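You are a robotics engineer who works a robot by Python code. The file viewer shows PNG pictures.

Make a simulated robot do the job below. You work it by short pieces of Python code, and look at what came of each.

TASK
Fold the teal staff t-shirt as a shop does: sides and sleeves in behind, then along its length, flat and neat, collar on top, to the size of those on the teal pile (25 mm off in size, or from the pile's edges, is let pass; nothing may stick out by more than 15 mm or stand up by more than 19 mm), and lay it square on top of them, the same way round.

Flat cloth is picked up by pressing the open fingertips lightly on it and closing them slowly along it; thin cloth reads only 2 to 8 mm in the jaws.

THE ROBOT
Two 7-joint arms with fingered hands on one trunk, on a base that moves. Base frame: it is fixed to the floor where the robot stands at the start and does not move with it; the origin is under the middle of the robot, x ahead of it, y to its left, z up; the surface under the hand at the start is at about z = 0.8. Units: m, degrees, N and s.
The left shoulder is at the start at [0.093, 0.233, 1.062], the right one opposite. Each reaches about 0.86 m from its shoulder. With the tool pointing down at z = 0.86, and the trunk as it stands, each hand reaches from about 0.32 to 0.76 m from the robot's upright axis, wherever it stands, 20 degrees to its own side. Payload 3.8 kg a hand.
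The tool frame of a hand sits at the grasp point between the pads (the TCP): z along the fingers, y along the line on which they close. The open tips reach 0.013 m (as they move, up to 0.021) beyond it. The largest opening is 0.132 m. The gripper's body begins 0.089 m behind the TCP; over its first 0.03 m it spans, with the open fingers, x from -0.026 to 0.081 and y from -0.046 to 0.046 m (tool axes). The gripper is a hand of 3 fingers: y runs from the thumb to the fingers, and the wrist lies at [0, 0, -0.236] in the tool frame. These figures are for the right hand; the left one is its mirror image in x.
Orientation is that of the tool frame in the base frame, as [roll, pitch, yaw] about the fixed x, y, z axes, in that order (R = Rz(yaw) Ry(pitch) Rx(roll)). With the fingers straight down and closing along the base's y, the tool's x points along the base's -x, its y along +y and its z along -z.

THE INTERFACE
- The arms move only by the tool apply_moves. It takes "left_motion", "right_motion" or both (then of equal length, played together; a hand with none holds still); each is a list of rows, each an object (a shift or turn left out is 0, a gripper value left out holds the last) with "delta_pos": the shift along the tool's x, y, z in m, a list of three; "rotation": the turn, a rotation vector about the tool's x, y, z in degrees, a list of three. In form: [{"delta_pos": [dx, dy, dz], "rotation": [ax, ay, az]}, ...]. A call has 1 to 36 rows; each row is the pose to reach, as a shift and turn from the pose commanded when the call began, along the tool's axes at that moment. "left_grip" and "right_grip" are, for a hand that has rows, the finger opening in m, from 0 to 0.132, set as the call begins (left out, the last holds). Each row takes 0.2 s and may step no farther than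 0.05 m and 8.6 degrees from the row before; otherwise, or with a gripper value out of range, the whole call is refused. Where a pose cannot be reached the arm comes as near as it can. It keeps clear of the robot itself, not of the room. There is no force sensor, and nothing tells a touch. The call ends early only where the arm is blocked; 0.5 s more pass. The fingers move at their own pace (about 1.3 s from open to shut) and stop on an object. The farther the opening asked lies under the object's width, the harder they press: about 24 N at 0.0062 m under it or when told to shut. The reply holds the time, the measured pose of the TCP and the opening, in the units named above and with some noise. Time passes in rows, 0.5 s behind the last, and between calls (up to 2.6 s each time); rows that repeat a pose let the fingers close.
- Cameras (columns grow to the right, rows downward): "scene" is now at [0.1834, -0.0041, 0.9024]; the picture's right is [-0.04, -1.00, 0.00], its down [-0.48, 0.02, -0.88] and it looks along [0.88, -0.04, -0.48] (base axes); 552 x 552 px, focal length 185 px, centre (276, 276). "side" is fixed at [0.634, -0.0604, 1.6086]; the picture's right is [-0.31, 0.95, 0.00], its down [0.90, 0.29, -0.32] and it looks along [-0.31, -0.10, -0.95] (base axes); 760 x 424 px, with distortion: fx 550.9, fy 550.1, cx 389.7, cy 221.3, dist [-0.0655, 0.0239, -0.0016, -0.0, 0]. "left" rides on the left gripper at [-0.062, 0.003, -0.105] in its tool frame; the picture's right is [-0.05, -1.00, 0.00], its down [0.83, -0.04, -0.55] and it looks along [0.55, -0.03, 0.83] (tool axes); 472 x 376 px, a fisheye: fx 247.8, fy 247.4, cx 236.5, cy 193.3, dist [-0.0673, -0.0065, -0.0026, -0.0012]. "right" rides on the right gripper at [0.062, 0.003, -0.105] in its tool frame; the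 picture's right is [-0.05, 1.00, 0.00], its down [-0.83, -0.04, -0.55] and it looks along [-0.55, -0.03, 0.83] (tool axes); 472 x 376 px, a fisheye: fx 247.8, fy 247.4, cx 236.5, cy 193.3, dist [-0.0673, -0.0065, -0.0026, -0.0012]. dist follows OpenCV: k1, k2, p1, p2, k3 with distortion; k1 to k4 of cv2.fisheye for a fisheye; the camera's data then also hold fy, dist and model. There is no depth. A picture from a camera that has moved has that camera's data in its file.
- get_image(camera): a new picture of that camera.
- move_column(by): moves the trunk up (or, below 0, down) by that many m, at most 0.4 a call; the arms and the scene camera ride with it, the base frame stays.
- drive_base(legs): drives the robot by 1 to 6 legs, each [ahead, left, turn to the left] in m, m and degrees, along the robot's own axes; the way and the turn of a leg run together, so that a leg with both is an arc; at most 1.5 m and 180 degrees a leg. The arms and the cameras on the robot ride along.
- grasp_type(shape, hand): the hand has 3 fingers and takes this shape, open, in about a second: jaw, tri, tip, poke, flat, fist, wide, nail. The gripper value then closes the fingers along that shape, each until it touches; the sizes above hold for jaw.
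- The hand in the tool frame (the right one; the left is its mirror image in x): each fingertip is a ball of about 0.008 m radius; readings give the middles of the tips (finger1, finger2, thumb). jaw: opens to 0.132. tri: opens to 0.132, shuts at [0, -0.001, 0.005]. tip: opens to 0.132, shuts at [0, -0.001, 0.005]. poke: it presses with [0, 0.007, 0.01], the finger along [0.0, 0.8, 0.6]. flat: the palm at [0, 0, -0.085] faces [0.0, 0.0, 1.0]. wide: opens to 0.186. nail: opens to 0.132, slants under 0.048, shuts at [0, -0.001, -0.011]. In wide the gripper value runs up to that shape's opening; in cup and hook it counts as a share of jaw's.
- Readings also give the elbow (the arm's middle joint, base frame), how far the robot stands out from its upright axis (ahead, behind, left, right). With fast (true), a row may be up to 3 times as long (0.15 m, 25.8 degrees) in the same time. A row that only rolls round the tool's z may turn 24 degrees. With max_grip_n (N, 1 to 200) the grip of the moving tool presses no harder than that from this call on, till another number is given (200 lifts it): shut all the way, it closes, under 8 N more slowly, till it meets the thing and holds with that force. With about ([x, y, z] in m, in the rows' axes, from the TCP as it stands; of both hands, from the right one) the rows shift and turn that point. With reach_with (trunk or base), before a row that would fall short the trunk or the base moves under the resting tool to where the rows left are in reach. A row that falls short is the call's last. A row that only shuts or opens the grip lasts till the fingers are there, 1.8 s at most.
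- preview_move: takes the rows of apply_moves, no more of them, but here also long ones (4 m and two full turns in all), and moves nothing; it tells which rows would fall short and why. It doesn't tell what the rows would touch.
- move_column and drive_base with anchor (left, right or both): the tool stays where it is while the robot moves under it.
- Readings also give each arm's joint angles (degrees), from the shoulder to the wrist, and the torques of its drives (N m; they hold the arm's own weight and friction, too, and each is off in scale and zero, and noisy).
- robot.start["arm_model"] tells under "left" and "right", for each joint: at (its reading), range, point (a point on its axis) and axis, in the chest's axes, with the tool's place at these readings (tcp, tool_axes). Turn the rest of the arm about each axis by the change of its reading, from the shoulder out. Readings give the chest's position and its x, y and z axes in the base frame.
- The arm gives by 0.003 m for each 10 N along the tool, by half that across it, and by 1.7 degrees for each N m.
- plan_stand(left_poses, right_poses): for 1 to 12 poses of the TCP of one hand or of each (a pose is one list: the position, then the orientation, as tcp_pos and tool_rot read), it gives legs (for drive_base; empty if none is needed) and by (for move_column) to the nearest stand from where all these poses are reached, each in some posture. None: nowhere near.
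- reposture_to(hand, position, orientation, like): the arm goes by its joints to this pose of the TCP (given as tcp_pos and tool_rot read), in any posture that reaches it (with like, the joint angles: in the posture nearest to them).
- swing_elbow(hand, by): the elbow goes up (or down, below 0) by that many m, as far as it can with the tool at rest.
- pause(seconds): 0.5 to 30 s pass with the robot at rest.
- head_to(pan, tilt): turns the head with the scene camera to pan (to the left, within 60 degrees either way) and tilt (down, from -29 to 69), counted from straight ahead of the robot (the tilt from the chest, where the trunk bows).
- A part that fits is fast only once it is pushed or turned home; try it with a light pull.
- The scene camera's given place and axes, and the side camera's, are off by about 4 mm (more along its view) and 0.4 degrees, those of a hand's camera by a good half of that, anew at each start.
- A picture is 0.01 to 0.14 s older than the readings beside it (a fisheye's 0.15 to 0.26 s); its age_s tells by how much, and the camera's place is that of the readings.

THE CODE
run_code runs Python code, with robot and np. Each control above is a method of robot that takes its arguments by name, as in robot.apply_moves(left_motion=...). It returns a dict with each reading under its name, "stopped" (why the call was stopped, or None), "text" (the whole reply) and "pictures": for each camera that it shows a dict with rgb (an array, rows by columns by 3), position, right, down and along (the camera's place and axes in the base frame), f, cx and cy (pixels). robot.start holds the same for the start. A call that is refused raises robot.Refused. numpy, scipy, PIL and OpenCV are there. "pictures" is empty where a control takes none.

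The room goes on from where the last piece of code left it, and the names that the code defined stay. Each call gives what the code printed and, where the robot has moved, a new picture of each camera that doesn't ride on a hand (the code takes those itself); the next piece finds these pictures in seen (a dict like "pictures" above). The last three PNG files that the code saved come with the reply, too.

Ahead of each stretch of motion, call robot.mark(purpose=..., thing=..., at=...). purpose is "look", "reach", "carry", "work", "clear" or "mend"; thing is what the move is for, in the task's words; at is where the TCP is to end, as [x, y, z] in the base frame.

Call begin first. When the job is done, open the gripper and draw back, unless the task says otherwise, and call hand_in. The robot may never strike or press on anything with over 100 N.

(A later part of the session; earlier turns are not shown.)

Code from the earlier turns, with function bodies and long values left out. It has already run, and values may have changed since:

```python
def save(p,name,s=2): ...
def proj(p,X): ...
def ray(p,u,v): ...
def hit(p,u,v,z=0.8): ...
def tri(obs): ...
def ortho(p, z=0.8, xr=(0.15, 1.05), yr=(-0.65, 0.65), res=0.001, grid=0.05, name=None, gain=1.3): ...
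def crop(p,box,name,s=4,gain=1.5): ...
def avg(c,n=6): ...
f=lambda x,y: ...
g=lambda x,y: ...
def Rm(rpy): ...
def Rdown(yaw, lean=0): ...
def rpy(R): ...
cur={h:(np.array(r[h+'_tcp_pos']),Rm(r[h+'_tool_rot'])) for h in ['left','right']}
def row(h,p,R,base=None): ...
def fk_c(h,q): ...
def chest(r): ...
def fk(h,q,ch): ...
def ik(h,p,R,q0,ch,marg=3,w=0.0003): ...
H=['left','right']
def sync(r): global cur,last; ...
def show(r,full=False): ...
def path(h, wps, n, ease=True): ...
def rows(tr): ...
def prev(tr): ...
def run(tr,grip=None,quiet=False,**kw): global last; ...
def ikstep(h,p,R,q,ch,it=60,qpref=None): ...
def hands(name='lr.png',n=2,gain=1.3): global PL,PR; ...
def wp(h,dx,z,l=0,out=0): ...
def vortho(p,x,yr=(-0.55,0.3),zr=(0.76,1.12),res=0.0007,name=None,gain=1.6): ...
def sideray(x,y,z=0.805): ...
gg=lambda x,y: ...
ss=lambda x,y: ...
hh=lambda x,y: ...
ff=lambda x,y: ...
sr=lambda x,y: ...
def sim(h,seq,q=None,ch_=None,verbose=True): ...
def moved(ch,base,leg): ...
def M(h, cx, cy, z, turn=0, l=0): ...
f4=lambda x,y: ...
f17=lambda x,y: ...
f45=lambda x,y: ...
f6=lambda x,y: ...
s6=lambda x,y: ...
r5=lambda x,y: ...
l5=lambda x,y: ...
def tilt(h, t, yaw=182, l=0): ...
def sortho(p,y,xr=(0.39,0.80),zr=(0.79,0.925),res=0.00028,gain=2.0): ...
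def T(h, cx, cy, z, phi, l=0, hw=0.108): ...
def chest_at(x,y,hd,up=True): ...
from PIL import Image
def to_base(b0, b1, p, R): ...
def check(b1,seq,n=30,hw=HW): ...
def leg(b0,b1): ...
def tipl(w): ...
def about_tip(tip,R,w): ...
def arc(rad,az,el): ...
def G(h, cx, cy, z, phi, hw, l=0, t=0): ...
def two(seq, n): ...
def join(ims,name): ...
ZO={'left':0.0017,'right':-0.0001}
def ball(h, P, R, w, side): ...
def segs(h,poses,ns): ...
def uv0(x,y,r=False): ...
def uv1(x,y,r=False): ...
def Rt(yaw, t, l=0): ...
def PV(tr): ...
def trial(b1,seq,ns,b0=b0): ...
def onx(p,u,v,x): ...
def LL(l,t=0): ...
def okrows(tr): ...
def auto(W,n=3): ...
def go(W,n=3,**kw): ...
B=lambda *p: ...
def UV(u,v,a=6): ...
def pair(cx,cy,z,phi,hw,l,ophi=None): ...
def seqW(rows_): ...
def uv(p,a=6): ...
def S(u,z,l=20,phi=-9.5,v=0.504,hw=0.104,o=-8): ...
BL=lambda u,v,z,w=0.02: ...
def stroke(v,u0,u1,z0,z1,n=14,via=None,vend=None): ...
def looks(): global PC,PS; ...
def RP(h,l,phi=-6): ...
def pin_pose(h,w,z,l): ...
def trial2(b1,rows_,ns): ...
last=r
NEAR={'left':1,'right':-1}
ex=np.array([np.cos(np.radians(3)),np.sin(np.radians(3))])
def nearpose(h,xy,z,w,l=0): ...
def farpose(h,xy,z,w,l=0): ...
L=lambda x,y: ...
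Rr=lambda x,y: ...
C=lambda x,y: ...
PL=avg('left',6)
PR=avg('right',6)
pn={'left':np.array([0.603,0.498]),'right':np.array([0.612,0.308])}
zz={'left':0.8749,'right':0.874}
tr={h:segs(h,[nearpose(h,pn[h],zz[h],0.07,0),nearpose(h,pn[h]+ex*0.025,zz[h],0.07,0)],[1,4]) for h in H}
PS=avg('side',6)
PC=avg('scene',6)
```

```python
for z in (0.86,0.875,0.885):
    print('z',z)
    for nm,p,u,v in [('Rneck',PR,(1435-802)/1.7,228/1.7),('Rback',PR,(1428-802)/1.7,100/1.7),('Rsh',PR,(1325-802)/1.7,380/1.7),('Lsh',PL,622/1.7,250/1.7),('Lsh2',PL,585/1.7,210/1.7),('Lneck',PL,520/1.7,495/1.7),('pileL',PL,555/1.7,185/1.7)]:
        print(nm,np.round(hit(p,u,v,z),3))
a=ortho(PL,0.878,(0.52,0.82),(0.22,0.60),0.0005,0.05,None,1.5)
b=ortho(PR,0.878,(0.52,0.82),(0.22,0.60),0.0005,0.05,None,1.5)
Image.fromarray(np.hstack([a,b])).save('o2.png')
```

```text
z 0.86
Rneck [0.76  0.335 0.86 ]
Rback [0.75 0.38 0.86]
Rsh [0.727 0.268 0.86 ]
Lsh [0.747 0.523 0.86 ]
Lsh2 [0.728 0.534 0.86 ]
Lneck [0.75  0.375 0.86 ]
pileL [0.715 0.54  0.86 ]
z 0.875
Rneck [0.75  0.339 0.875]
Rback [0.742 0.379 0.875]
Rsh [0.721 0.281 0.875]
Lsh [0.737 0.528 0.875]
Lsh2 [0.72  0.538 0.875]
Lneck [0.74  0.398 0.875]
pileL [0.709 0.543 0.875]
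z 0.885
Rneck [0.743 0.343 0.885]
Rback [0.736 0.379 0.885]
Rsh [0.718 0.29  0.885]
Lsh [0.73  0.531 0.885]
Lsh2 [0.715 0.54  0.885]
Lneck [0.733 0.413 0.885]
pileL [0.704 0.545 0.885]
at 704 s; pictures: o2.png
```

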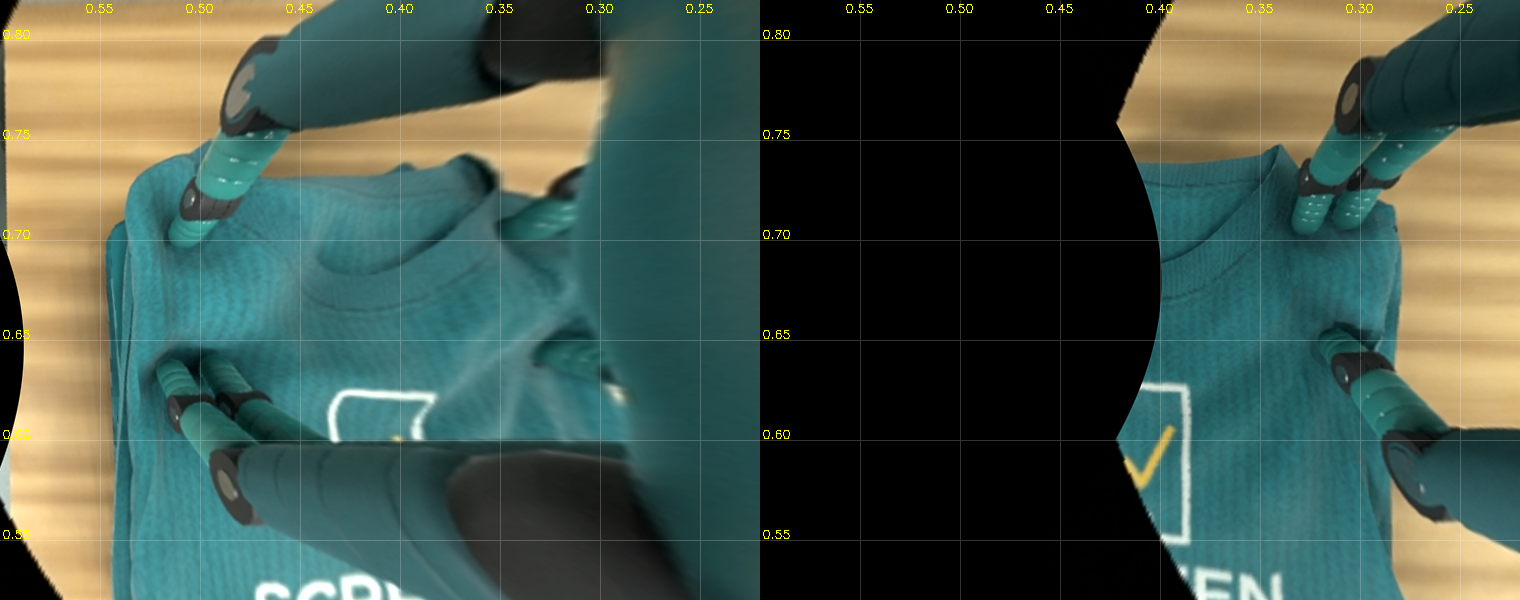

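```python
print(PC['position'])
for u,v in [(50,345),(200,360),(400,378),(560,388),(750,392),(890,378)]:
    print([np.round(hit(PC,155+u/4,200+v/4,z),3) for z in (0.86,0.865,0.87)])
crop(PL,(200,200,360,345),'a.png',6,1.6)
crop(PR,(250,0,420,240),'b.png',4,1.6)
```

```text
[0.233 0.373 0.972]
[array([0.455, 0.549, 0.86 ]), array([0.445, 0.541, 0.865]), array([0.435, 0.533, 0.87 ])]
[array([0.448, 0.491, 0.86 ]), array([0.439, 0.485, 0.865]), array([0.429, 0.48 , 0.87 ])]
[array([0.442, 0.42 , 0.86 ]), array([0.433, 0.418, 0.865]), array([0.423, 0.416, 0.87 ])]
[array([0.44 , 0.369, 0.86 ]), array([0.431, 0.369, 0.865]), array([0.422, 0.369, 0.87 ])]
[array([0.443, 0.31 , 0.86 ]), array([0.434, 0.313, 0.865]), array([0.424, 0.315, 0.87 ])]
[array([0.457, 0.263, 0.86 ]), array([0.447, 0.267, 0.865]), array([0.437, 0.272, 0.87 ])]
at 704 s; pictures: a.png, b.png
```

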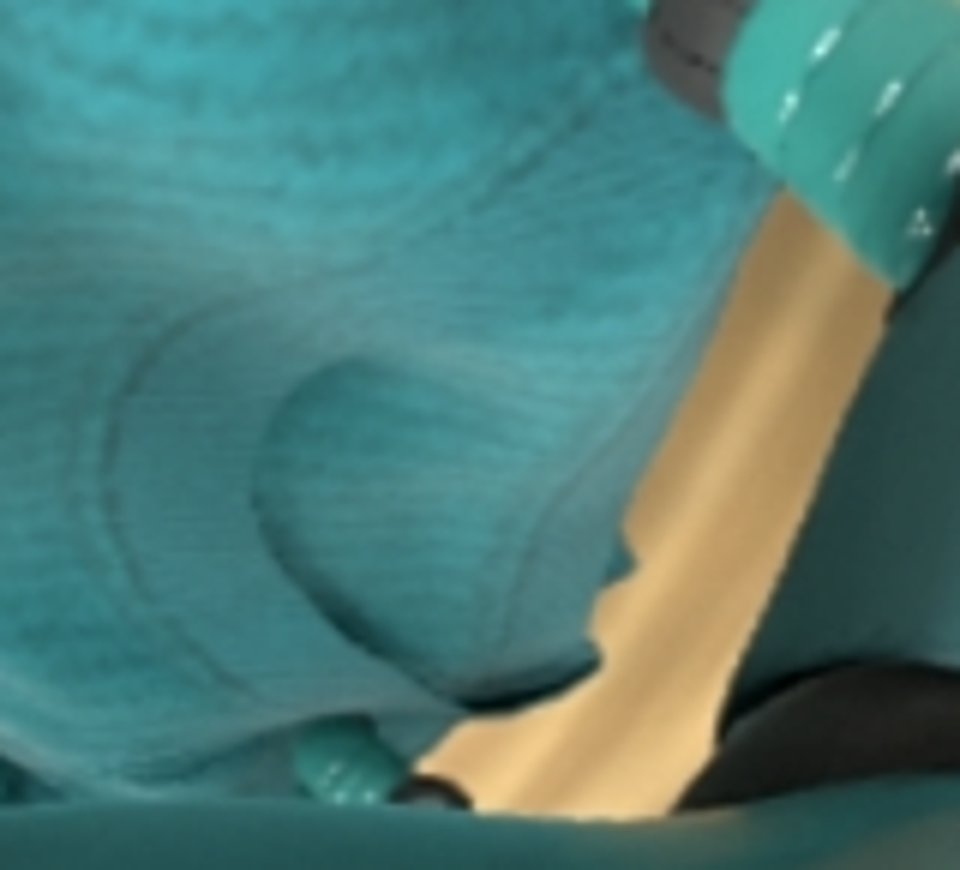

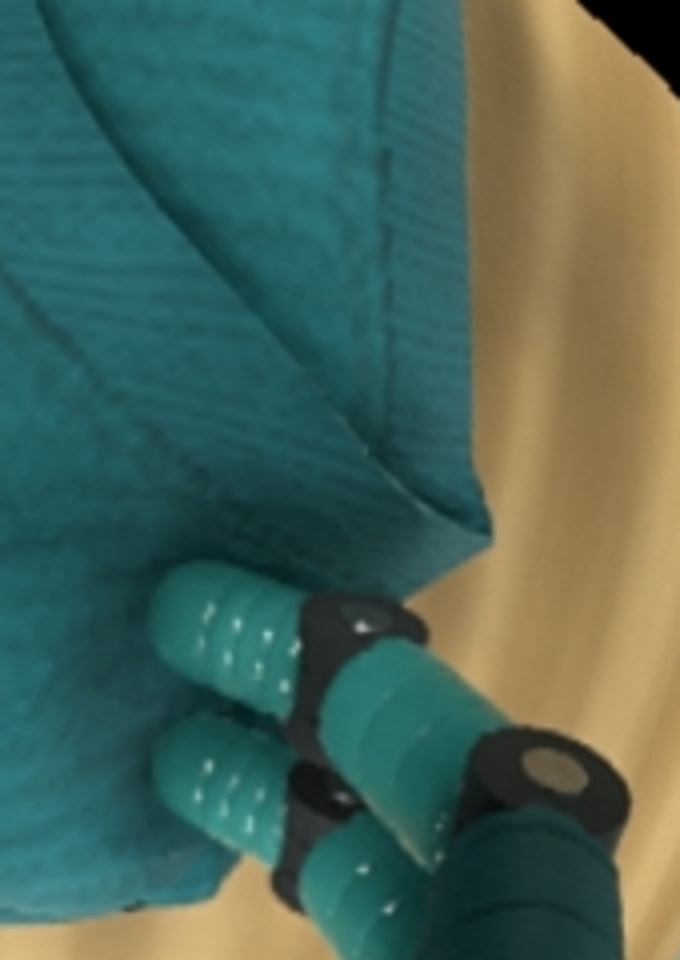

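```python
PL=avg('left',8)
crop(PL,(240,80,400,320),'a.png',5,1.7)
crop(PL,(0,70,380,190),'b.png',4,1.8)
crop(avg('scene',8),(200,215,360,270),'c.png',9,1.6)
```

```text
at 704 s; pictures: a.png, b.png, c.png
```

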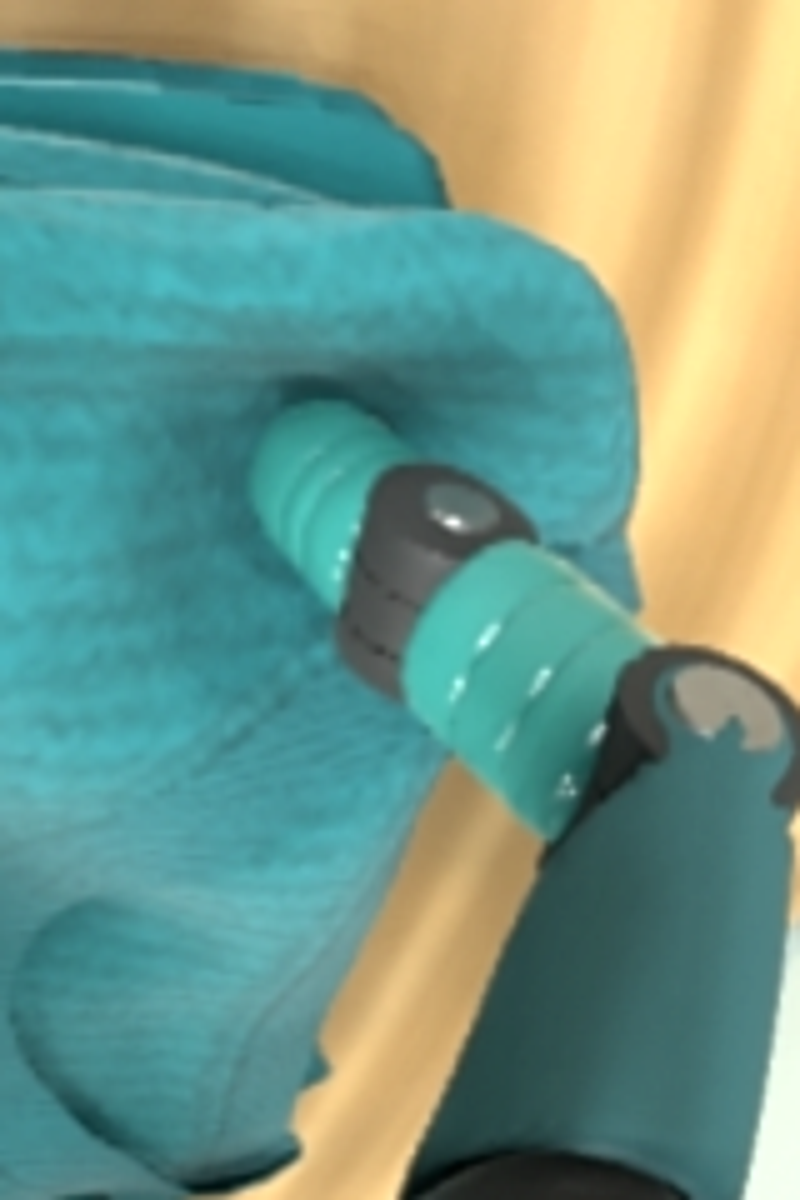

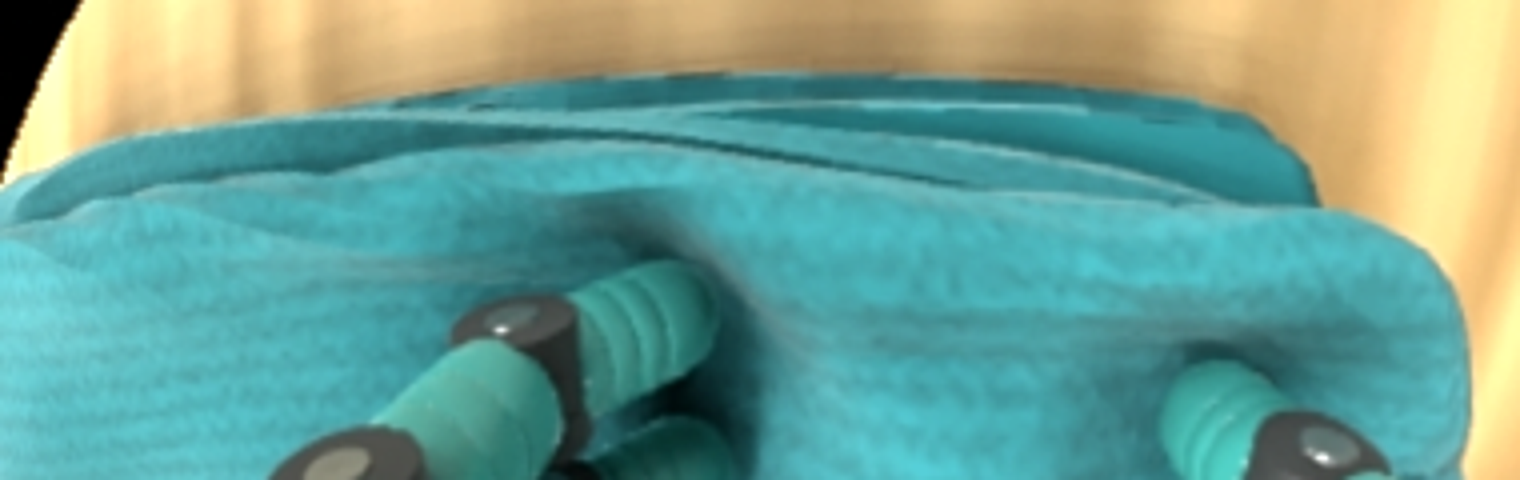

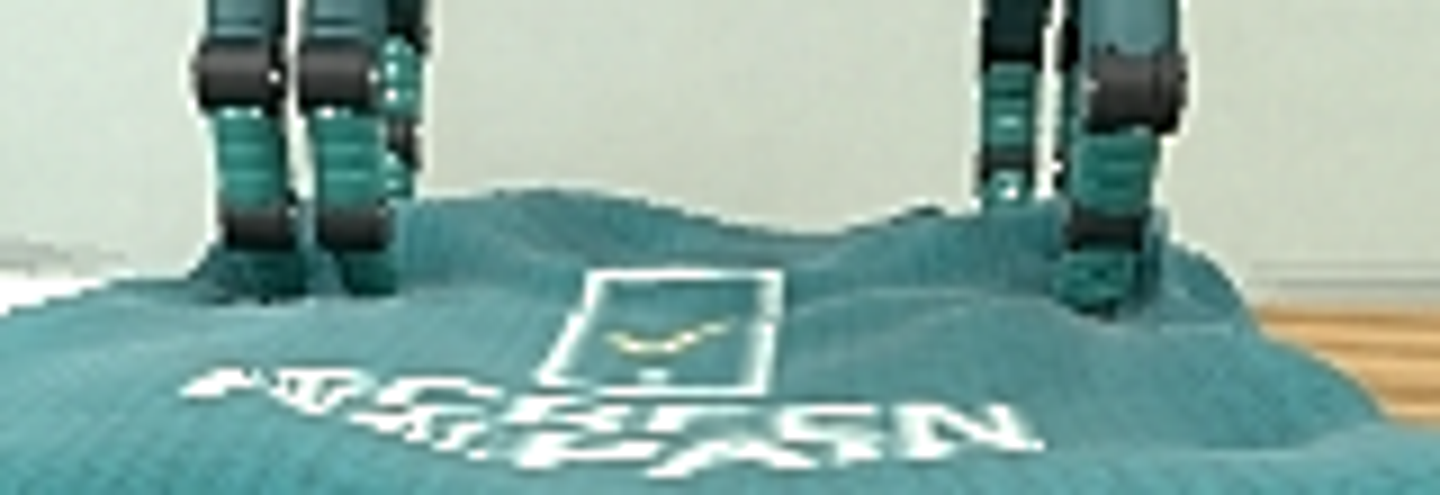

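```python
def err(r=None):
    r=r or last
    return {h:np.round((np.array(r[h]['tcp_pos'] if h in r and isinstance(r[h],dict) else r[h+'_tcp_pos'])-cur[h][0])*1000,1) for h in H}
print([k for k in last.keys()])
zz={'left':0.8744,'right':0.8735}
W={h:[nearpose(h,np.array(pn[h])+ex[:2]*d,zz[h],0.07,0) for d in (0.029,0.05)] for h in H}
print(W['left'][-1][0],W['right'][-1][0])
tr={h:[nearpose(h,np.array(pn[h])+ex[:2]*d,zz[h],0.07,0) for d in (0.026,0.030,0.035,0.040,0.045,0.05)] for h in H}
print(PV(tr))
```

```text
['stopped', 'text', 'time', 'left_tcp_pos', 'left_tool_rot', 'left_grip_width', 'left_shape', 'left_fingertips', 'left_joint angles', 'left_joint torques', 'left_elbow', 'right_tcp_pos', 'right_tool_rot', 'right_grip_width', 'right_shape', 'right_fingertips', 'right_joint angles', 'right_joint torques', 'right_elbow', "left joints allow a turn about the tool's z of", "right joints allow a turn about the tool's z of", 'trunk travel left (down, up)', 'robot x, y, heading', 'stands out', 'chest position', 'chest axes', 'head pan, tilt', 'pictures']
[0.696 0.503 0.881] [0.705 0.313 0.878]
OK
at 704 s; pictures: scene, side
```

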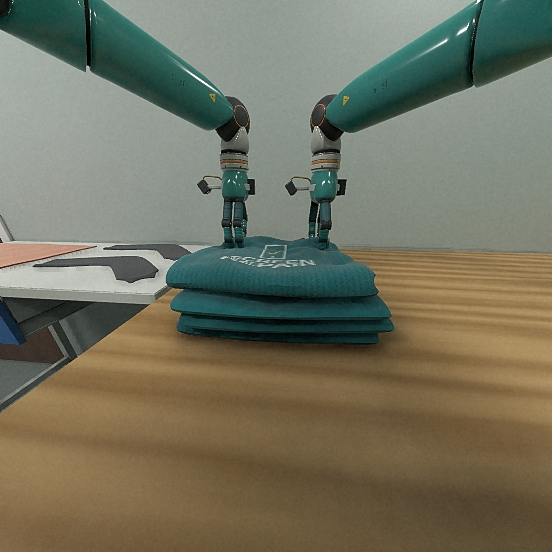

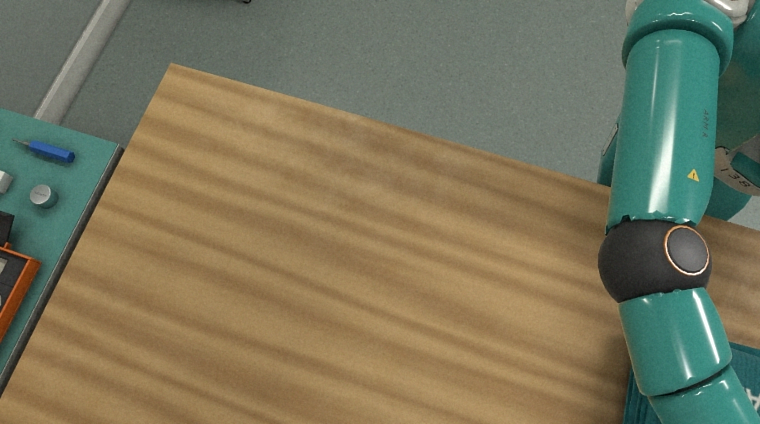

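```python
robot.mark(purpose='work',thing='teal staff t-shirt (collar half, to the pile\'s length)',at=[0.696,0.503,0.881])
r=run(tr)
print(err(r))
PC=avg('scene',6)
hands('lr.png',3,1.3)
crop(PC,(155,200,400,335),'sc.png',4,1.5)
a=ortho(PL,0.878,(0.54,0.84),(0.22,0.60),0.0005,0.05,None,1.5)
b=ortho(PR,0.878,(0.54,0.84),(0.22,0.60),0.0005,0.05,None,1.5)
Image.fromarray(np.hstack([a,b])).save('o2.png')
```

```text
t 705.6 stopped None base [0.0381, 0.3618, 0.6] chest [0.073, 0.3634, 1.1024]
  left [0.6954, 0.5031, 0.8812] [179.8, 0.2, -86.9] w 0.056 err [-1.   0.2  0.1]
     q [118.9, 38.4, -97.9, 50.0, -68.9, 80.7, 36.6] tq [18.44, 6.12, 2.56, -1.31, -0.35, -0.27, -0.04] tips [[-0.0126, 0.0366, 0.0053], [0.0129, 0.0363, 0.0051], [-0.0005, -0.0374, 0.0051]]
  right [0.704, 0.3129, 0.8784] [-179.9, -0.2, 92.9] w 0.0522 err [-1.4  0.  -0. ]
     q [116.4, 23.7, -86.2, 33.3, -78.1, 86.5, -148.6] tq [16.1, 5.12, 4.33, -1.28, -0.15, -0.19, -0.1] tips [[0.0125, 0.0323, 0.0062], [-0.0125, 0.0347, 0.005], [0.0005, -0.0369, 0.0043]]
{'left': array([-1. ,  0.2,  0.1]), 'right': array([-1.4,  0. , -0. ])}
at 706 s; pictures: scene, side, lr.png, sc.png, o2.png
```

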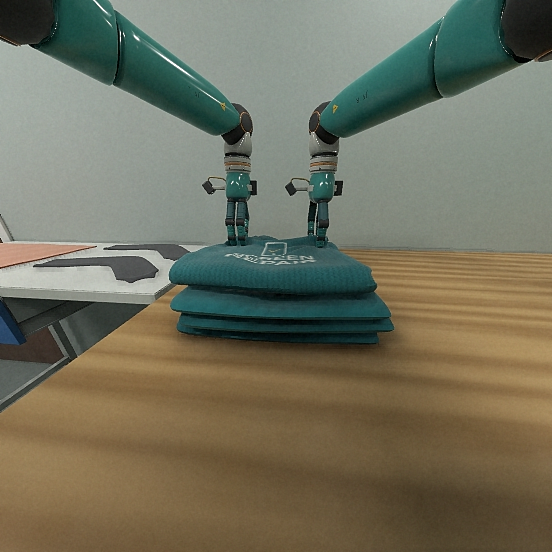

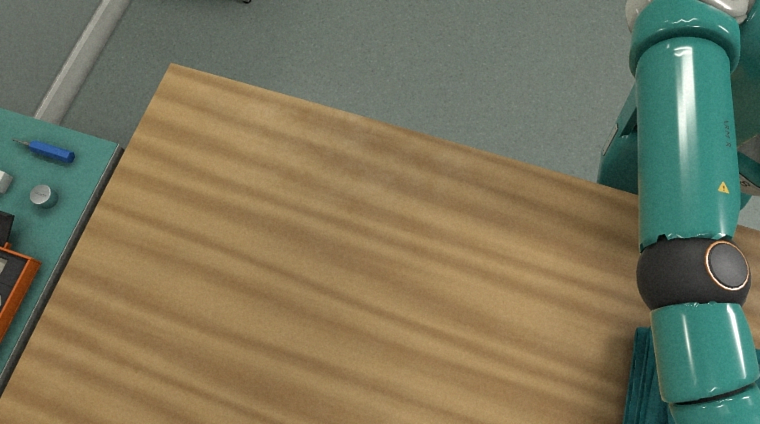

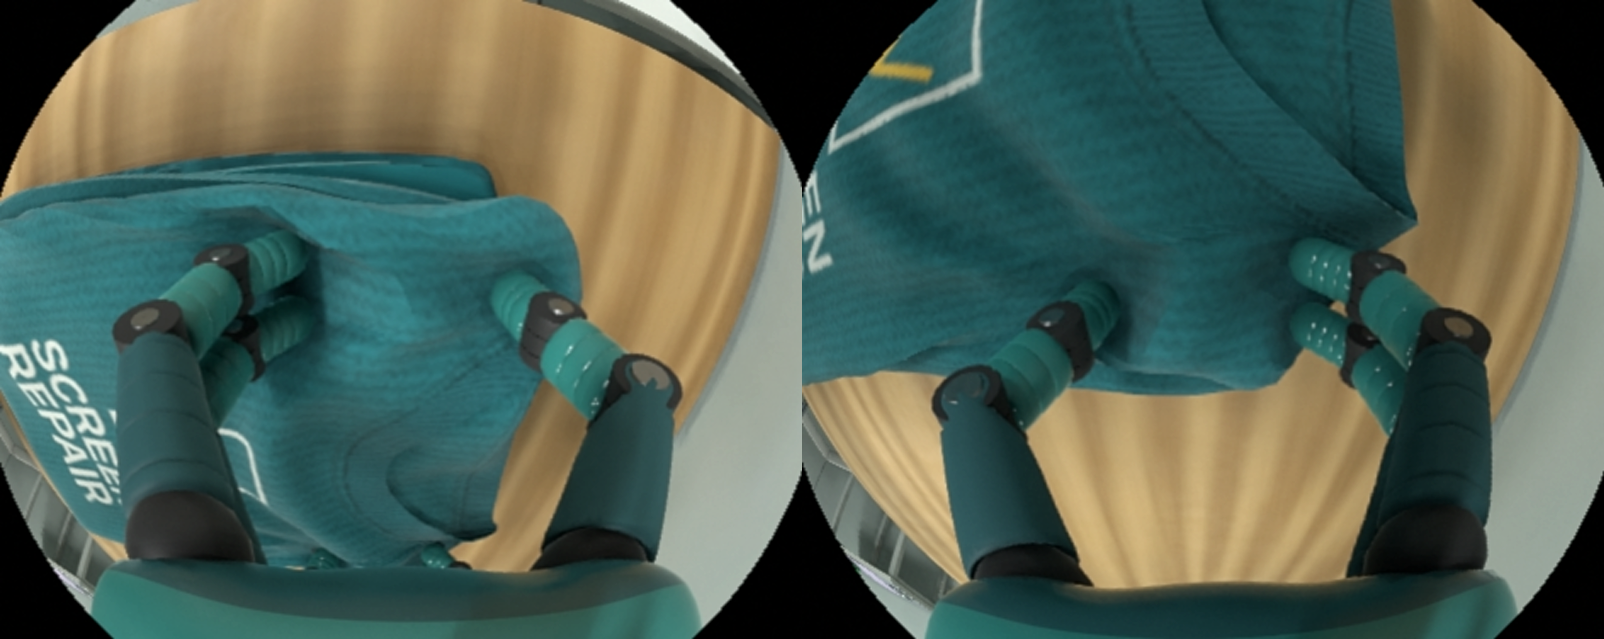

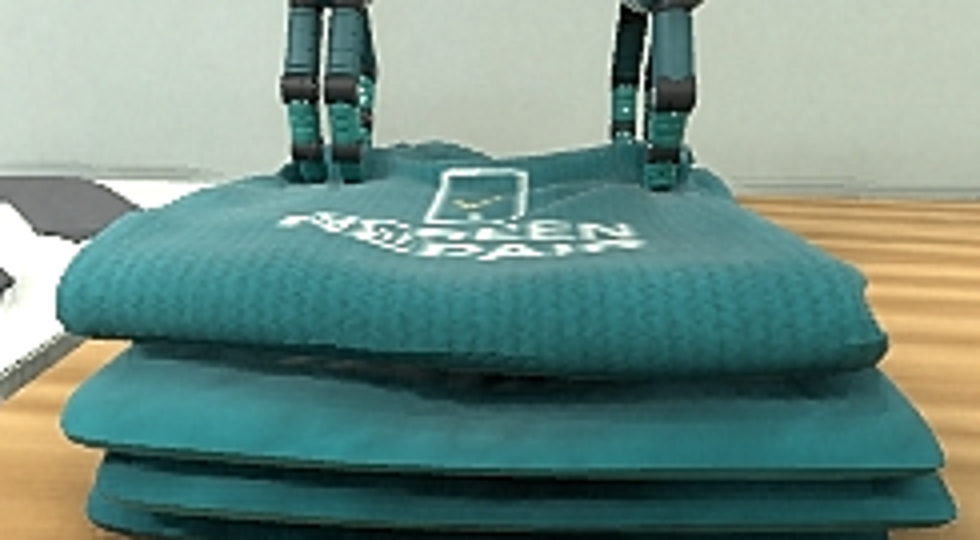

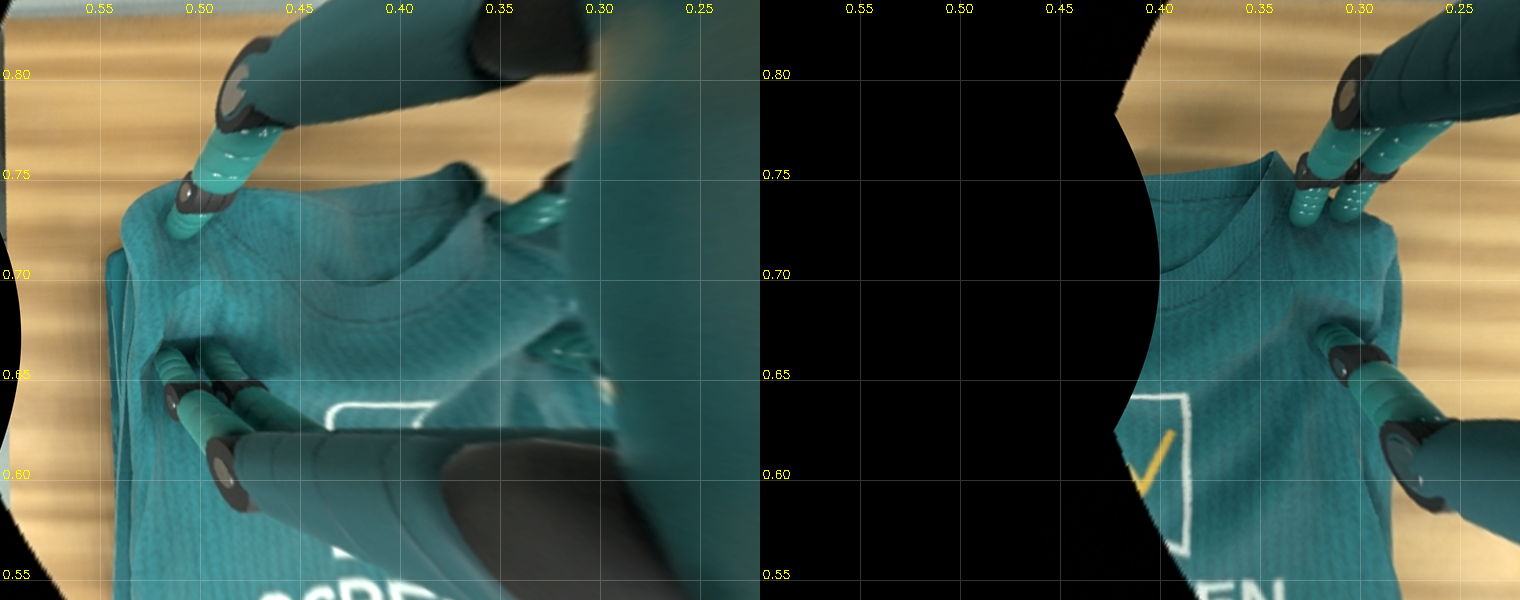

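```python
p0=robot.start['pictures']['side']
o=ortho(p0,0.803,(0.15,1.0),(-0.65,0.65),0.001,0.05,'o.png',1.3)
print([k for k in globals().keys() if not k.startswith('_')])
```

```text
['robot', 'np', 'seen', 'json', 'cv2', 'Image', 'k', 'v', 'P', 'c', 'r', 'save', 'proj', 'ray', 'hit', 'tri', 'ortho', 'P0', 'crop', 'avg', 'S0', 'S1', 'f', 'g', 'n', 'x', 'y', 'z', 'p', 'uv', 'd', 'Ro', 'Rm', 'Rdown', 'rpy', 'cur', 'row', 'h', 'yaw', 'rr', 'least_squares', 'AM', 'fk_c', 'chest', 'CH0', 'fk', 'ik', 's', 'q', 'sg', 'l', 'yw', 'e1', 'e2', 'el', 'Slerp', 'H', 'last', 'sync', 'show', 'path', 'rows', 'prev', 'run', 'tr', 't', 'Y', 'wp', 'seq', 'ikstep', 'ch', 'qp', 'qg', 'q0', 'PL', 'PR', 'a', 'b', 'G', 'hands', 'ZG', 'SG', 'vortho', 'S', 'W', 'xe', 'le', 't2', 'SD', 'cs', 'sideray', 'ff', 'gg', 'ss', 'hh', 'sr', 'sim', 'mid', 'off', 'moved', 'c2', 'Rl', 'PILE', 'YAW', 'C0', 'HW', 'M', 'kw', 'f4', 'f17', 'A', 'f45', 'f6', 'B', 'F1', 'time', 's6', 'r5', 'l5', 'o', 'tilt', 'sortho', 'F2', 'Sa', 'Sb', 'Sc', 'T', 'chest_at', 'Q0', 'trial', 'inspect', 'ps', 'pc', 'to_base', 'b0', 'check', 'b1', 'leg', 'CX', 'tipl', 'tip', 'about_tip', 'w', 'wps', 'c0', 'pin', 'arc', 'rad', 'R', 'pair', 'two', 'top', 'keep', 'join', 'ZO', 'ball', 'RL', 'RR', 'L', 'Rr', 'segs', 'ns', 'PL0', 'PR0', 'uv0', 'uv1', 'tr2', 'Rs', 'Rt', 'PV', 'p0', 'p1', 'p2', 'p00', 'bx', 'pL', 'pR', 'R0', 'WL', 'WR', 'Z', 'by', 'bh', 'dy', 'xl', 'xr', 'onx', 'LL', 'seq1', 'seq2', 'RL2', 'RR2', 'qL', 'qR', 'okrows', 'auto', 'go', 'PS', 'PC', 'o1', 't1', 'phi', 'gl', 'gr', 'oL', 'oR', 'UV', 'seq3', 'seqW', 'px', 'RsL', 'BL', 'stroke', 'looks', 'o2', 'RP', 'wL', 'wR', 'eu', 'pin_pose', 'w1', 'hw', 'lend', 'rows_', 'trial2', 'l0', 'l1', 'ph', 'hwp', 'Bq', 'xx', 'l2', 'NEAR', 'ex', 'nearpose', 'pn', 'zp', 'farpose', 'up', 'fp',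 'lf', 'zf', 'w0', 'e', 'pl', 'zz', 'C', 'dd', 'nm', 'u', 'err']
at 706 s; pictures: o.png
```

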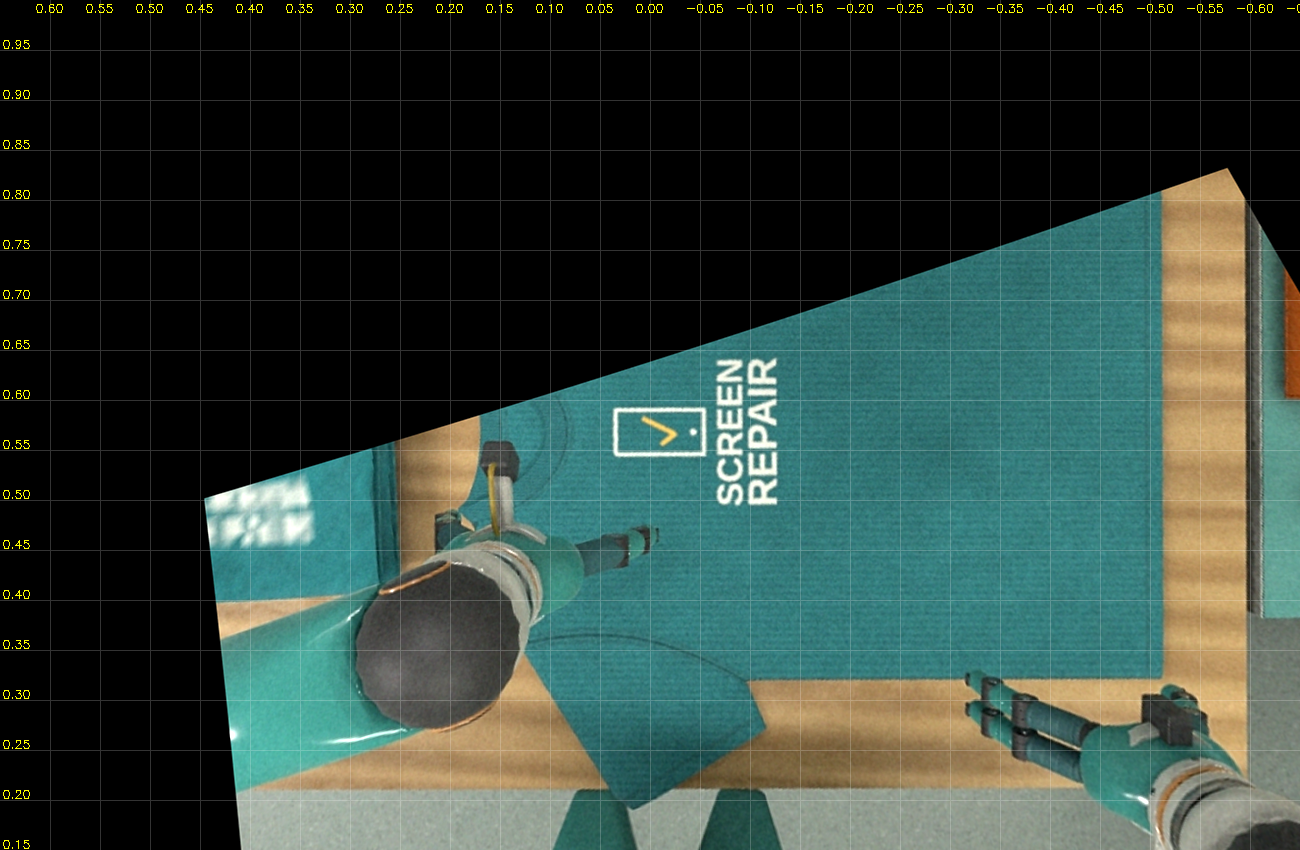

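```python
PL=avg('left',8);PR=avg('right',8);PC=avg('scene',8)
crop(PL,(100,200,340,345),'a.png',5,1.7)
crop(PR,(0,0,400,250),'b.png',3,1.7)
crop(PC,(200,215,360,275),'c.png',9,1.6)
```

```text
at 706 s; pictures: a.png, b.png, c.png
```

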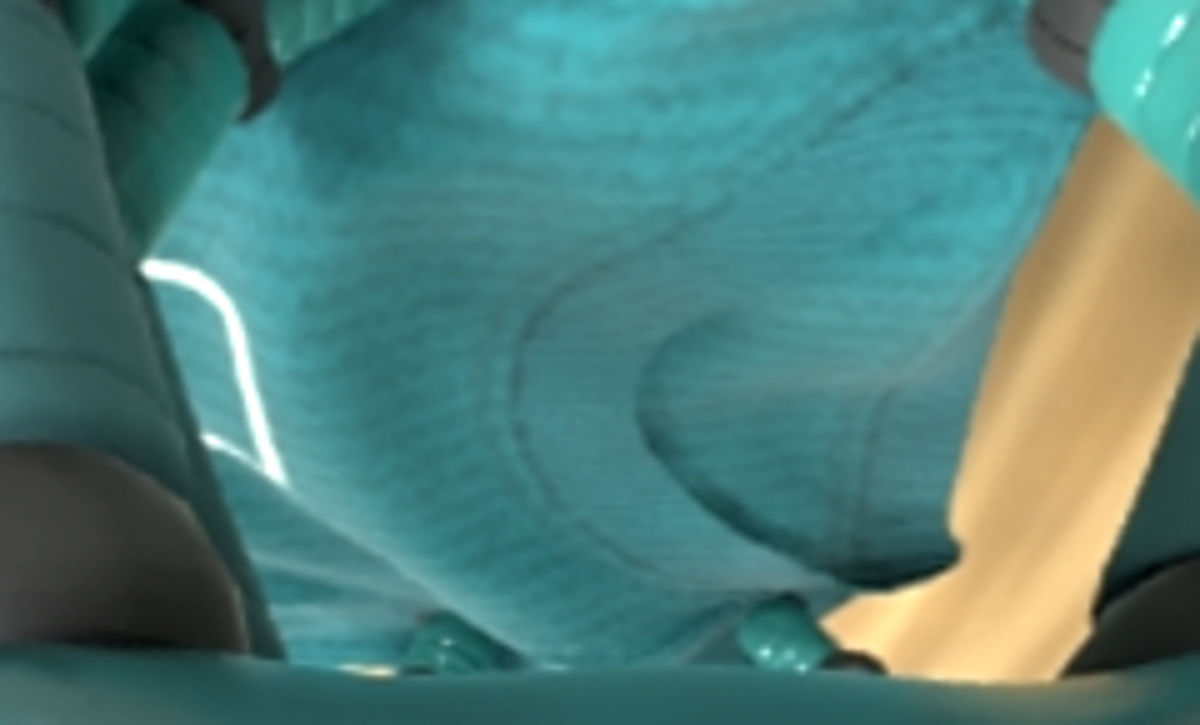

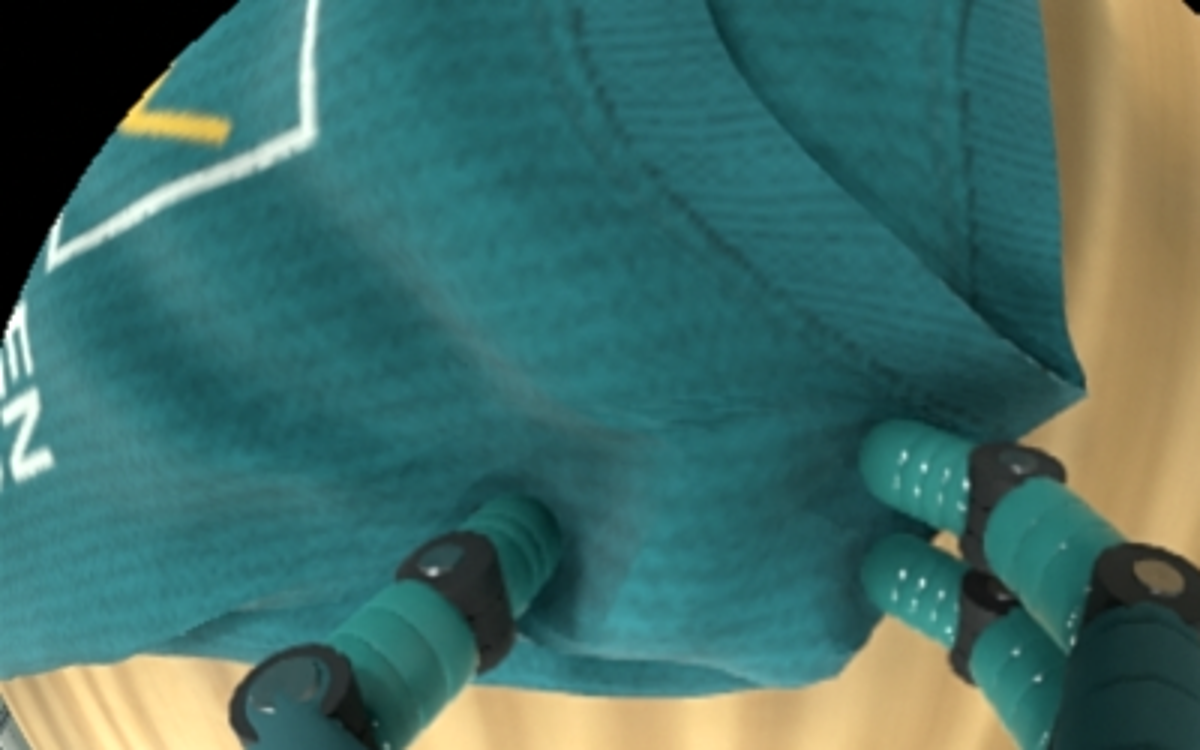

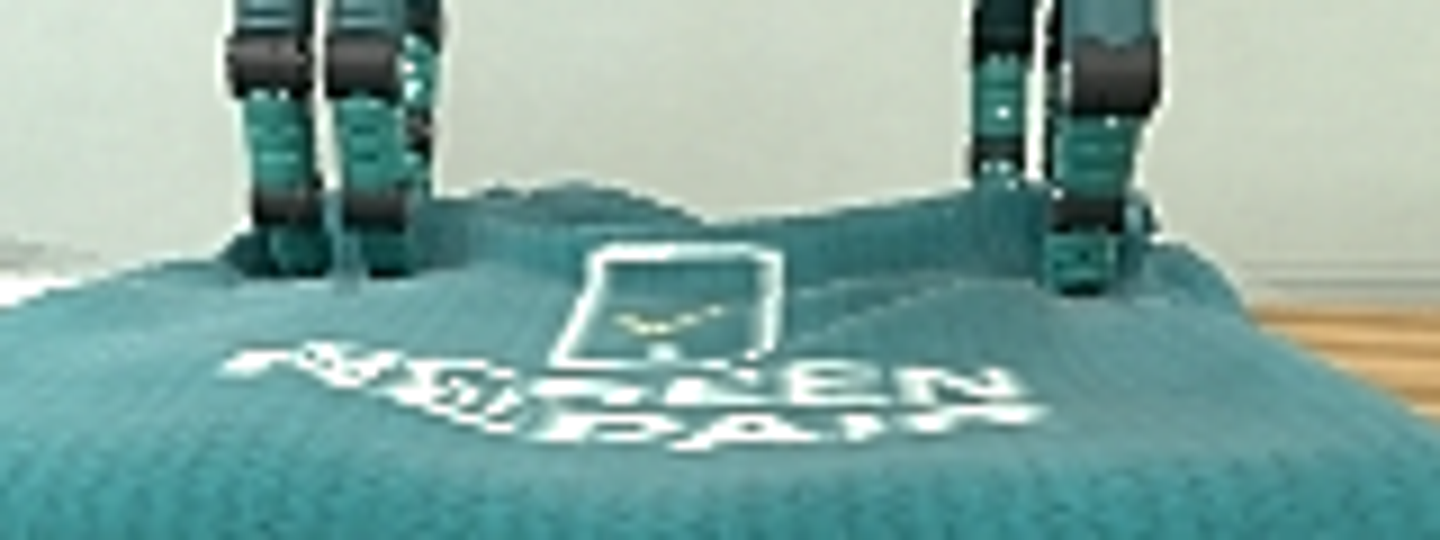

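```python
fa=lambda u,v:(PL,100+u/5-0.4,200+v/5-0.4)
fb=lambda u,v:(PR,u/3-0.33,v/3-0.33)
fc=lambda u,v:(PC,200+u/9-0.45,215+v/9-0.45)
print('logo TR',tri([fb(308,135),fc(778,255)]),tri([fa(280,480),fb(308,135)]))
print('logo BR',tri([fb(55,258),fc(768,360)]))
print('logo TL',tri([fa(222,290),fc(600,250)]))
print('neck R',tri([fa(958,555),fb(1085,392)]))
print('collar x',tri([fa(850,570),fb(972,300)]))
for u,v in [(575,180),(490,186),(720,222),(990,180),(1100,190)]:
    print([np.round(onx(*fc(u,v),x),3) for x in (0.68,0.70,0.73)])
```

```text
logo TR (array([0.646, 0.389, 0.885]), [0.0015, 0.0015]) (array([0.641, 0.388, 0.88 ]), [0.0017, 0.0017])
logo BR (array([0.568, 0.388, 0.879]), [0.0006, 0.0006])
logo TL (array([0.64 , 0.436, 0.884]), [0.0032, 0.0032])
neck R (array([0.773, 0.337, 0.859]), [0.002, 0.002])
collar x (array([0.744, 0.354, 0.871]), [0.001, 0.001])
[array([0.68 , 0.446, 0.897]), array([0.7  , 0.45 , 0.894]), array([0.73 , 0.455, 0.889])]
[array([0.68 , 0.47 , 0.895]), array([0.7  , 0.474, 0.892]), array([0.73 , 0.48 , 0.887])]
[array([0.68 , 0.407, 0.887]), array([0.7  , 0.409, 0.883]), array([0.73 , 0.411, 0.877])]
[array([0.68 , 0.336, 0.899]), array([0.7  , 0.335, 0.896]), array([0.73 , 0.332, 0.891])]
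[array([0.68 , 0.308, 0.897]), array([0.7  , 0.305, 0.894]), array([0.73 , 0.3  , 0.889])]
at 706 s; pictures: none, as the robot has not moved
```

```python
print(ZO,NEAR,ex)
crop(PC,(155,235,400,325),'c.png',6,1.7)
for u,v in [(70,335),(200,345),(400,362),(560,375),(750,378),(880,368)]:
    print([np.round(hit(PC,155+u/4,200+v/4,z),3) for z in (0.86,0.865,0.87)])
```

```text
{'left': 0.0017, 'right': -0.0001} {'left': 1, 'right': -1} [0.999 0.052]
[array([0.464, 0.547, 0.86 ]), array([0.453, 0.539, 0.865]), array([0.443, 0.532, 0.87 ])]
[array([0.46 , 0.496, 0.86 ]), array([0.45 , 0.491, 0.865]), array([0.44 , 0.485, 0.87 ])]
[array([0.453, 0.423, 0.86 ]), array([0.443, 0.42 , 0.865]), array([0.434, 0.418, 0.87 ])]
[array([0.449, 0.369, 0.86 ]), array([0.439, 0.369, 0.865]), array([0.43 , 0.369, 0.87 ])]
[array([0.453, 0.308, 0.86 ]), array([0.443, 0.311, 0.865]), array([0.433, 0.313, 0.87 ])]
[array([0.464, 0.263, 0.86 ]), array([0.454, 0.268, 0.865]), array([0.443, 0.273, 0.87 ])]
at 706 s; pictures: c.png
```

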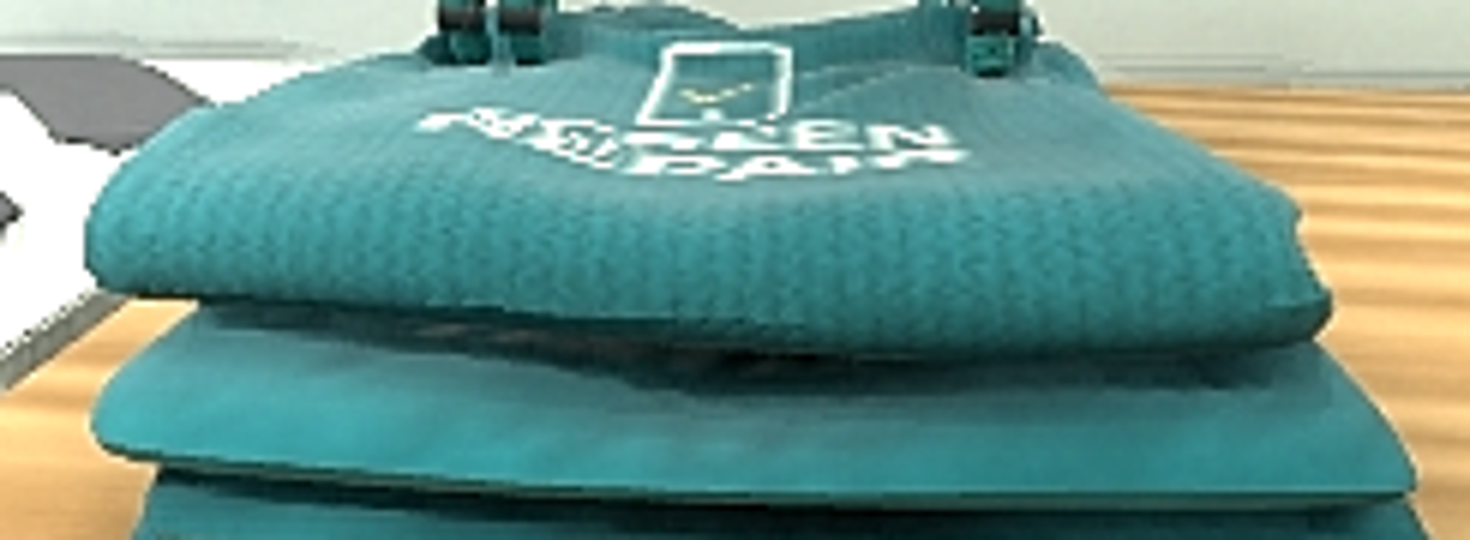

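```python
robot.mark(purpose='reach',thing='teal staff t-shirt (fold at the near edge)',at=[0.457,0.492,0.925])
W={h:[(cur[h][0]+[-0.002,0,0.022],cur[h][1])] for h in H}
W2=seqW([(0.62,0.404,0.935,93,0.097,8),(0.457,0.394,0.93,93,0.097,25)])
tr={h:segs(h,W[h],[2]) for h in H}
c0=dict(cur)
for h in H: cur[h]=tr[h][-1]
t2=auto(W2,6)
cur.update(c0)
tr={h:tr[h]+t2[h] for h in H}
print(okrows(tr),PV(tr))
if okrows(tr) and PV(tr)=='OK':
    r=run(tr)
    PC=avg('scene',6);PS=avg('side',6)
    hands('lr.png',3,1.3)
    crop(PC,(155,200,400,335),'sc.png',4,1.5)
    a=ortho(PL,0.875,(0.36,0.66),(0.22,0.60),0.0005,0.05,None,1.5)
    b=ortho(PR,0.875,(0.36,0.66),(0.22,0.60),0.0005,0.05,None,1.5)
    Image.fromarray(np.hstack([a,b])).save('o2.png')
```

```text
True OK
t 708.0 stopped None base [0.0381, 0.3617, 0.6] chest [0.0738, 0.3637, 1.1022]
  left [0.4515, 0.4909, 0.9304] [-154.6, -0.2, -87.2] w 0.0698 err [-0.4  0.  -0.5]
     q [137.9, 65.7, -103.4, 141.9, -103.7, 71.6, 109.9] tq [10.62, 2.6, 3.73, -0.81, -0.3, 0.15, -0.09] tips [[-0.012, 0.0431, 0.0049], [0.012, 0.0435, 0.0048], [0.0006, -0.0436, 0.0058]]
  right [0.4612, 0.2973, 0.9289] [154.4, 0.0, 93.0] w 0.0696 err [-0.9  0.2 -0.2]
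     q [128.7, 56.7, -91.1, 135.9, -104.2, 78.5, -72.4] tq [10.76, 2.29, 7.15, -1.34, -0.23, 0.21, -0.08] tips [[0.012, 0.043, 0.0056], [-0.0121, 0.0419, 0.0044], [-0.0002, -0.0444, 0.0044]]
at 708 s; pictures: scene, side, lr.png, sc.png, o2.png
```

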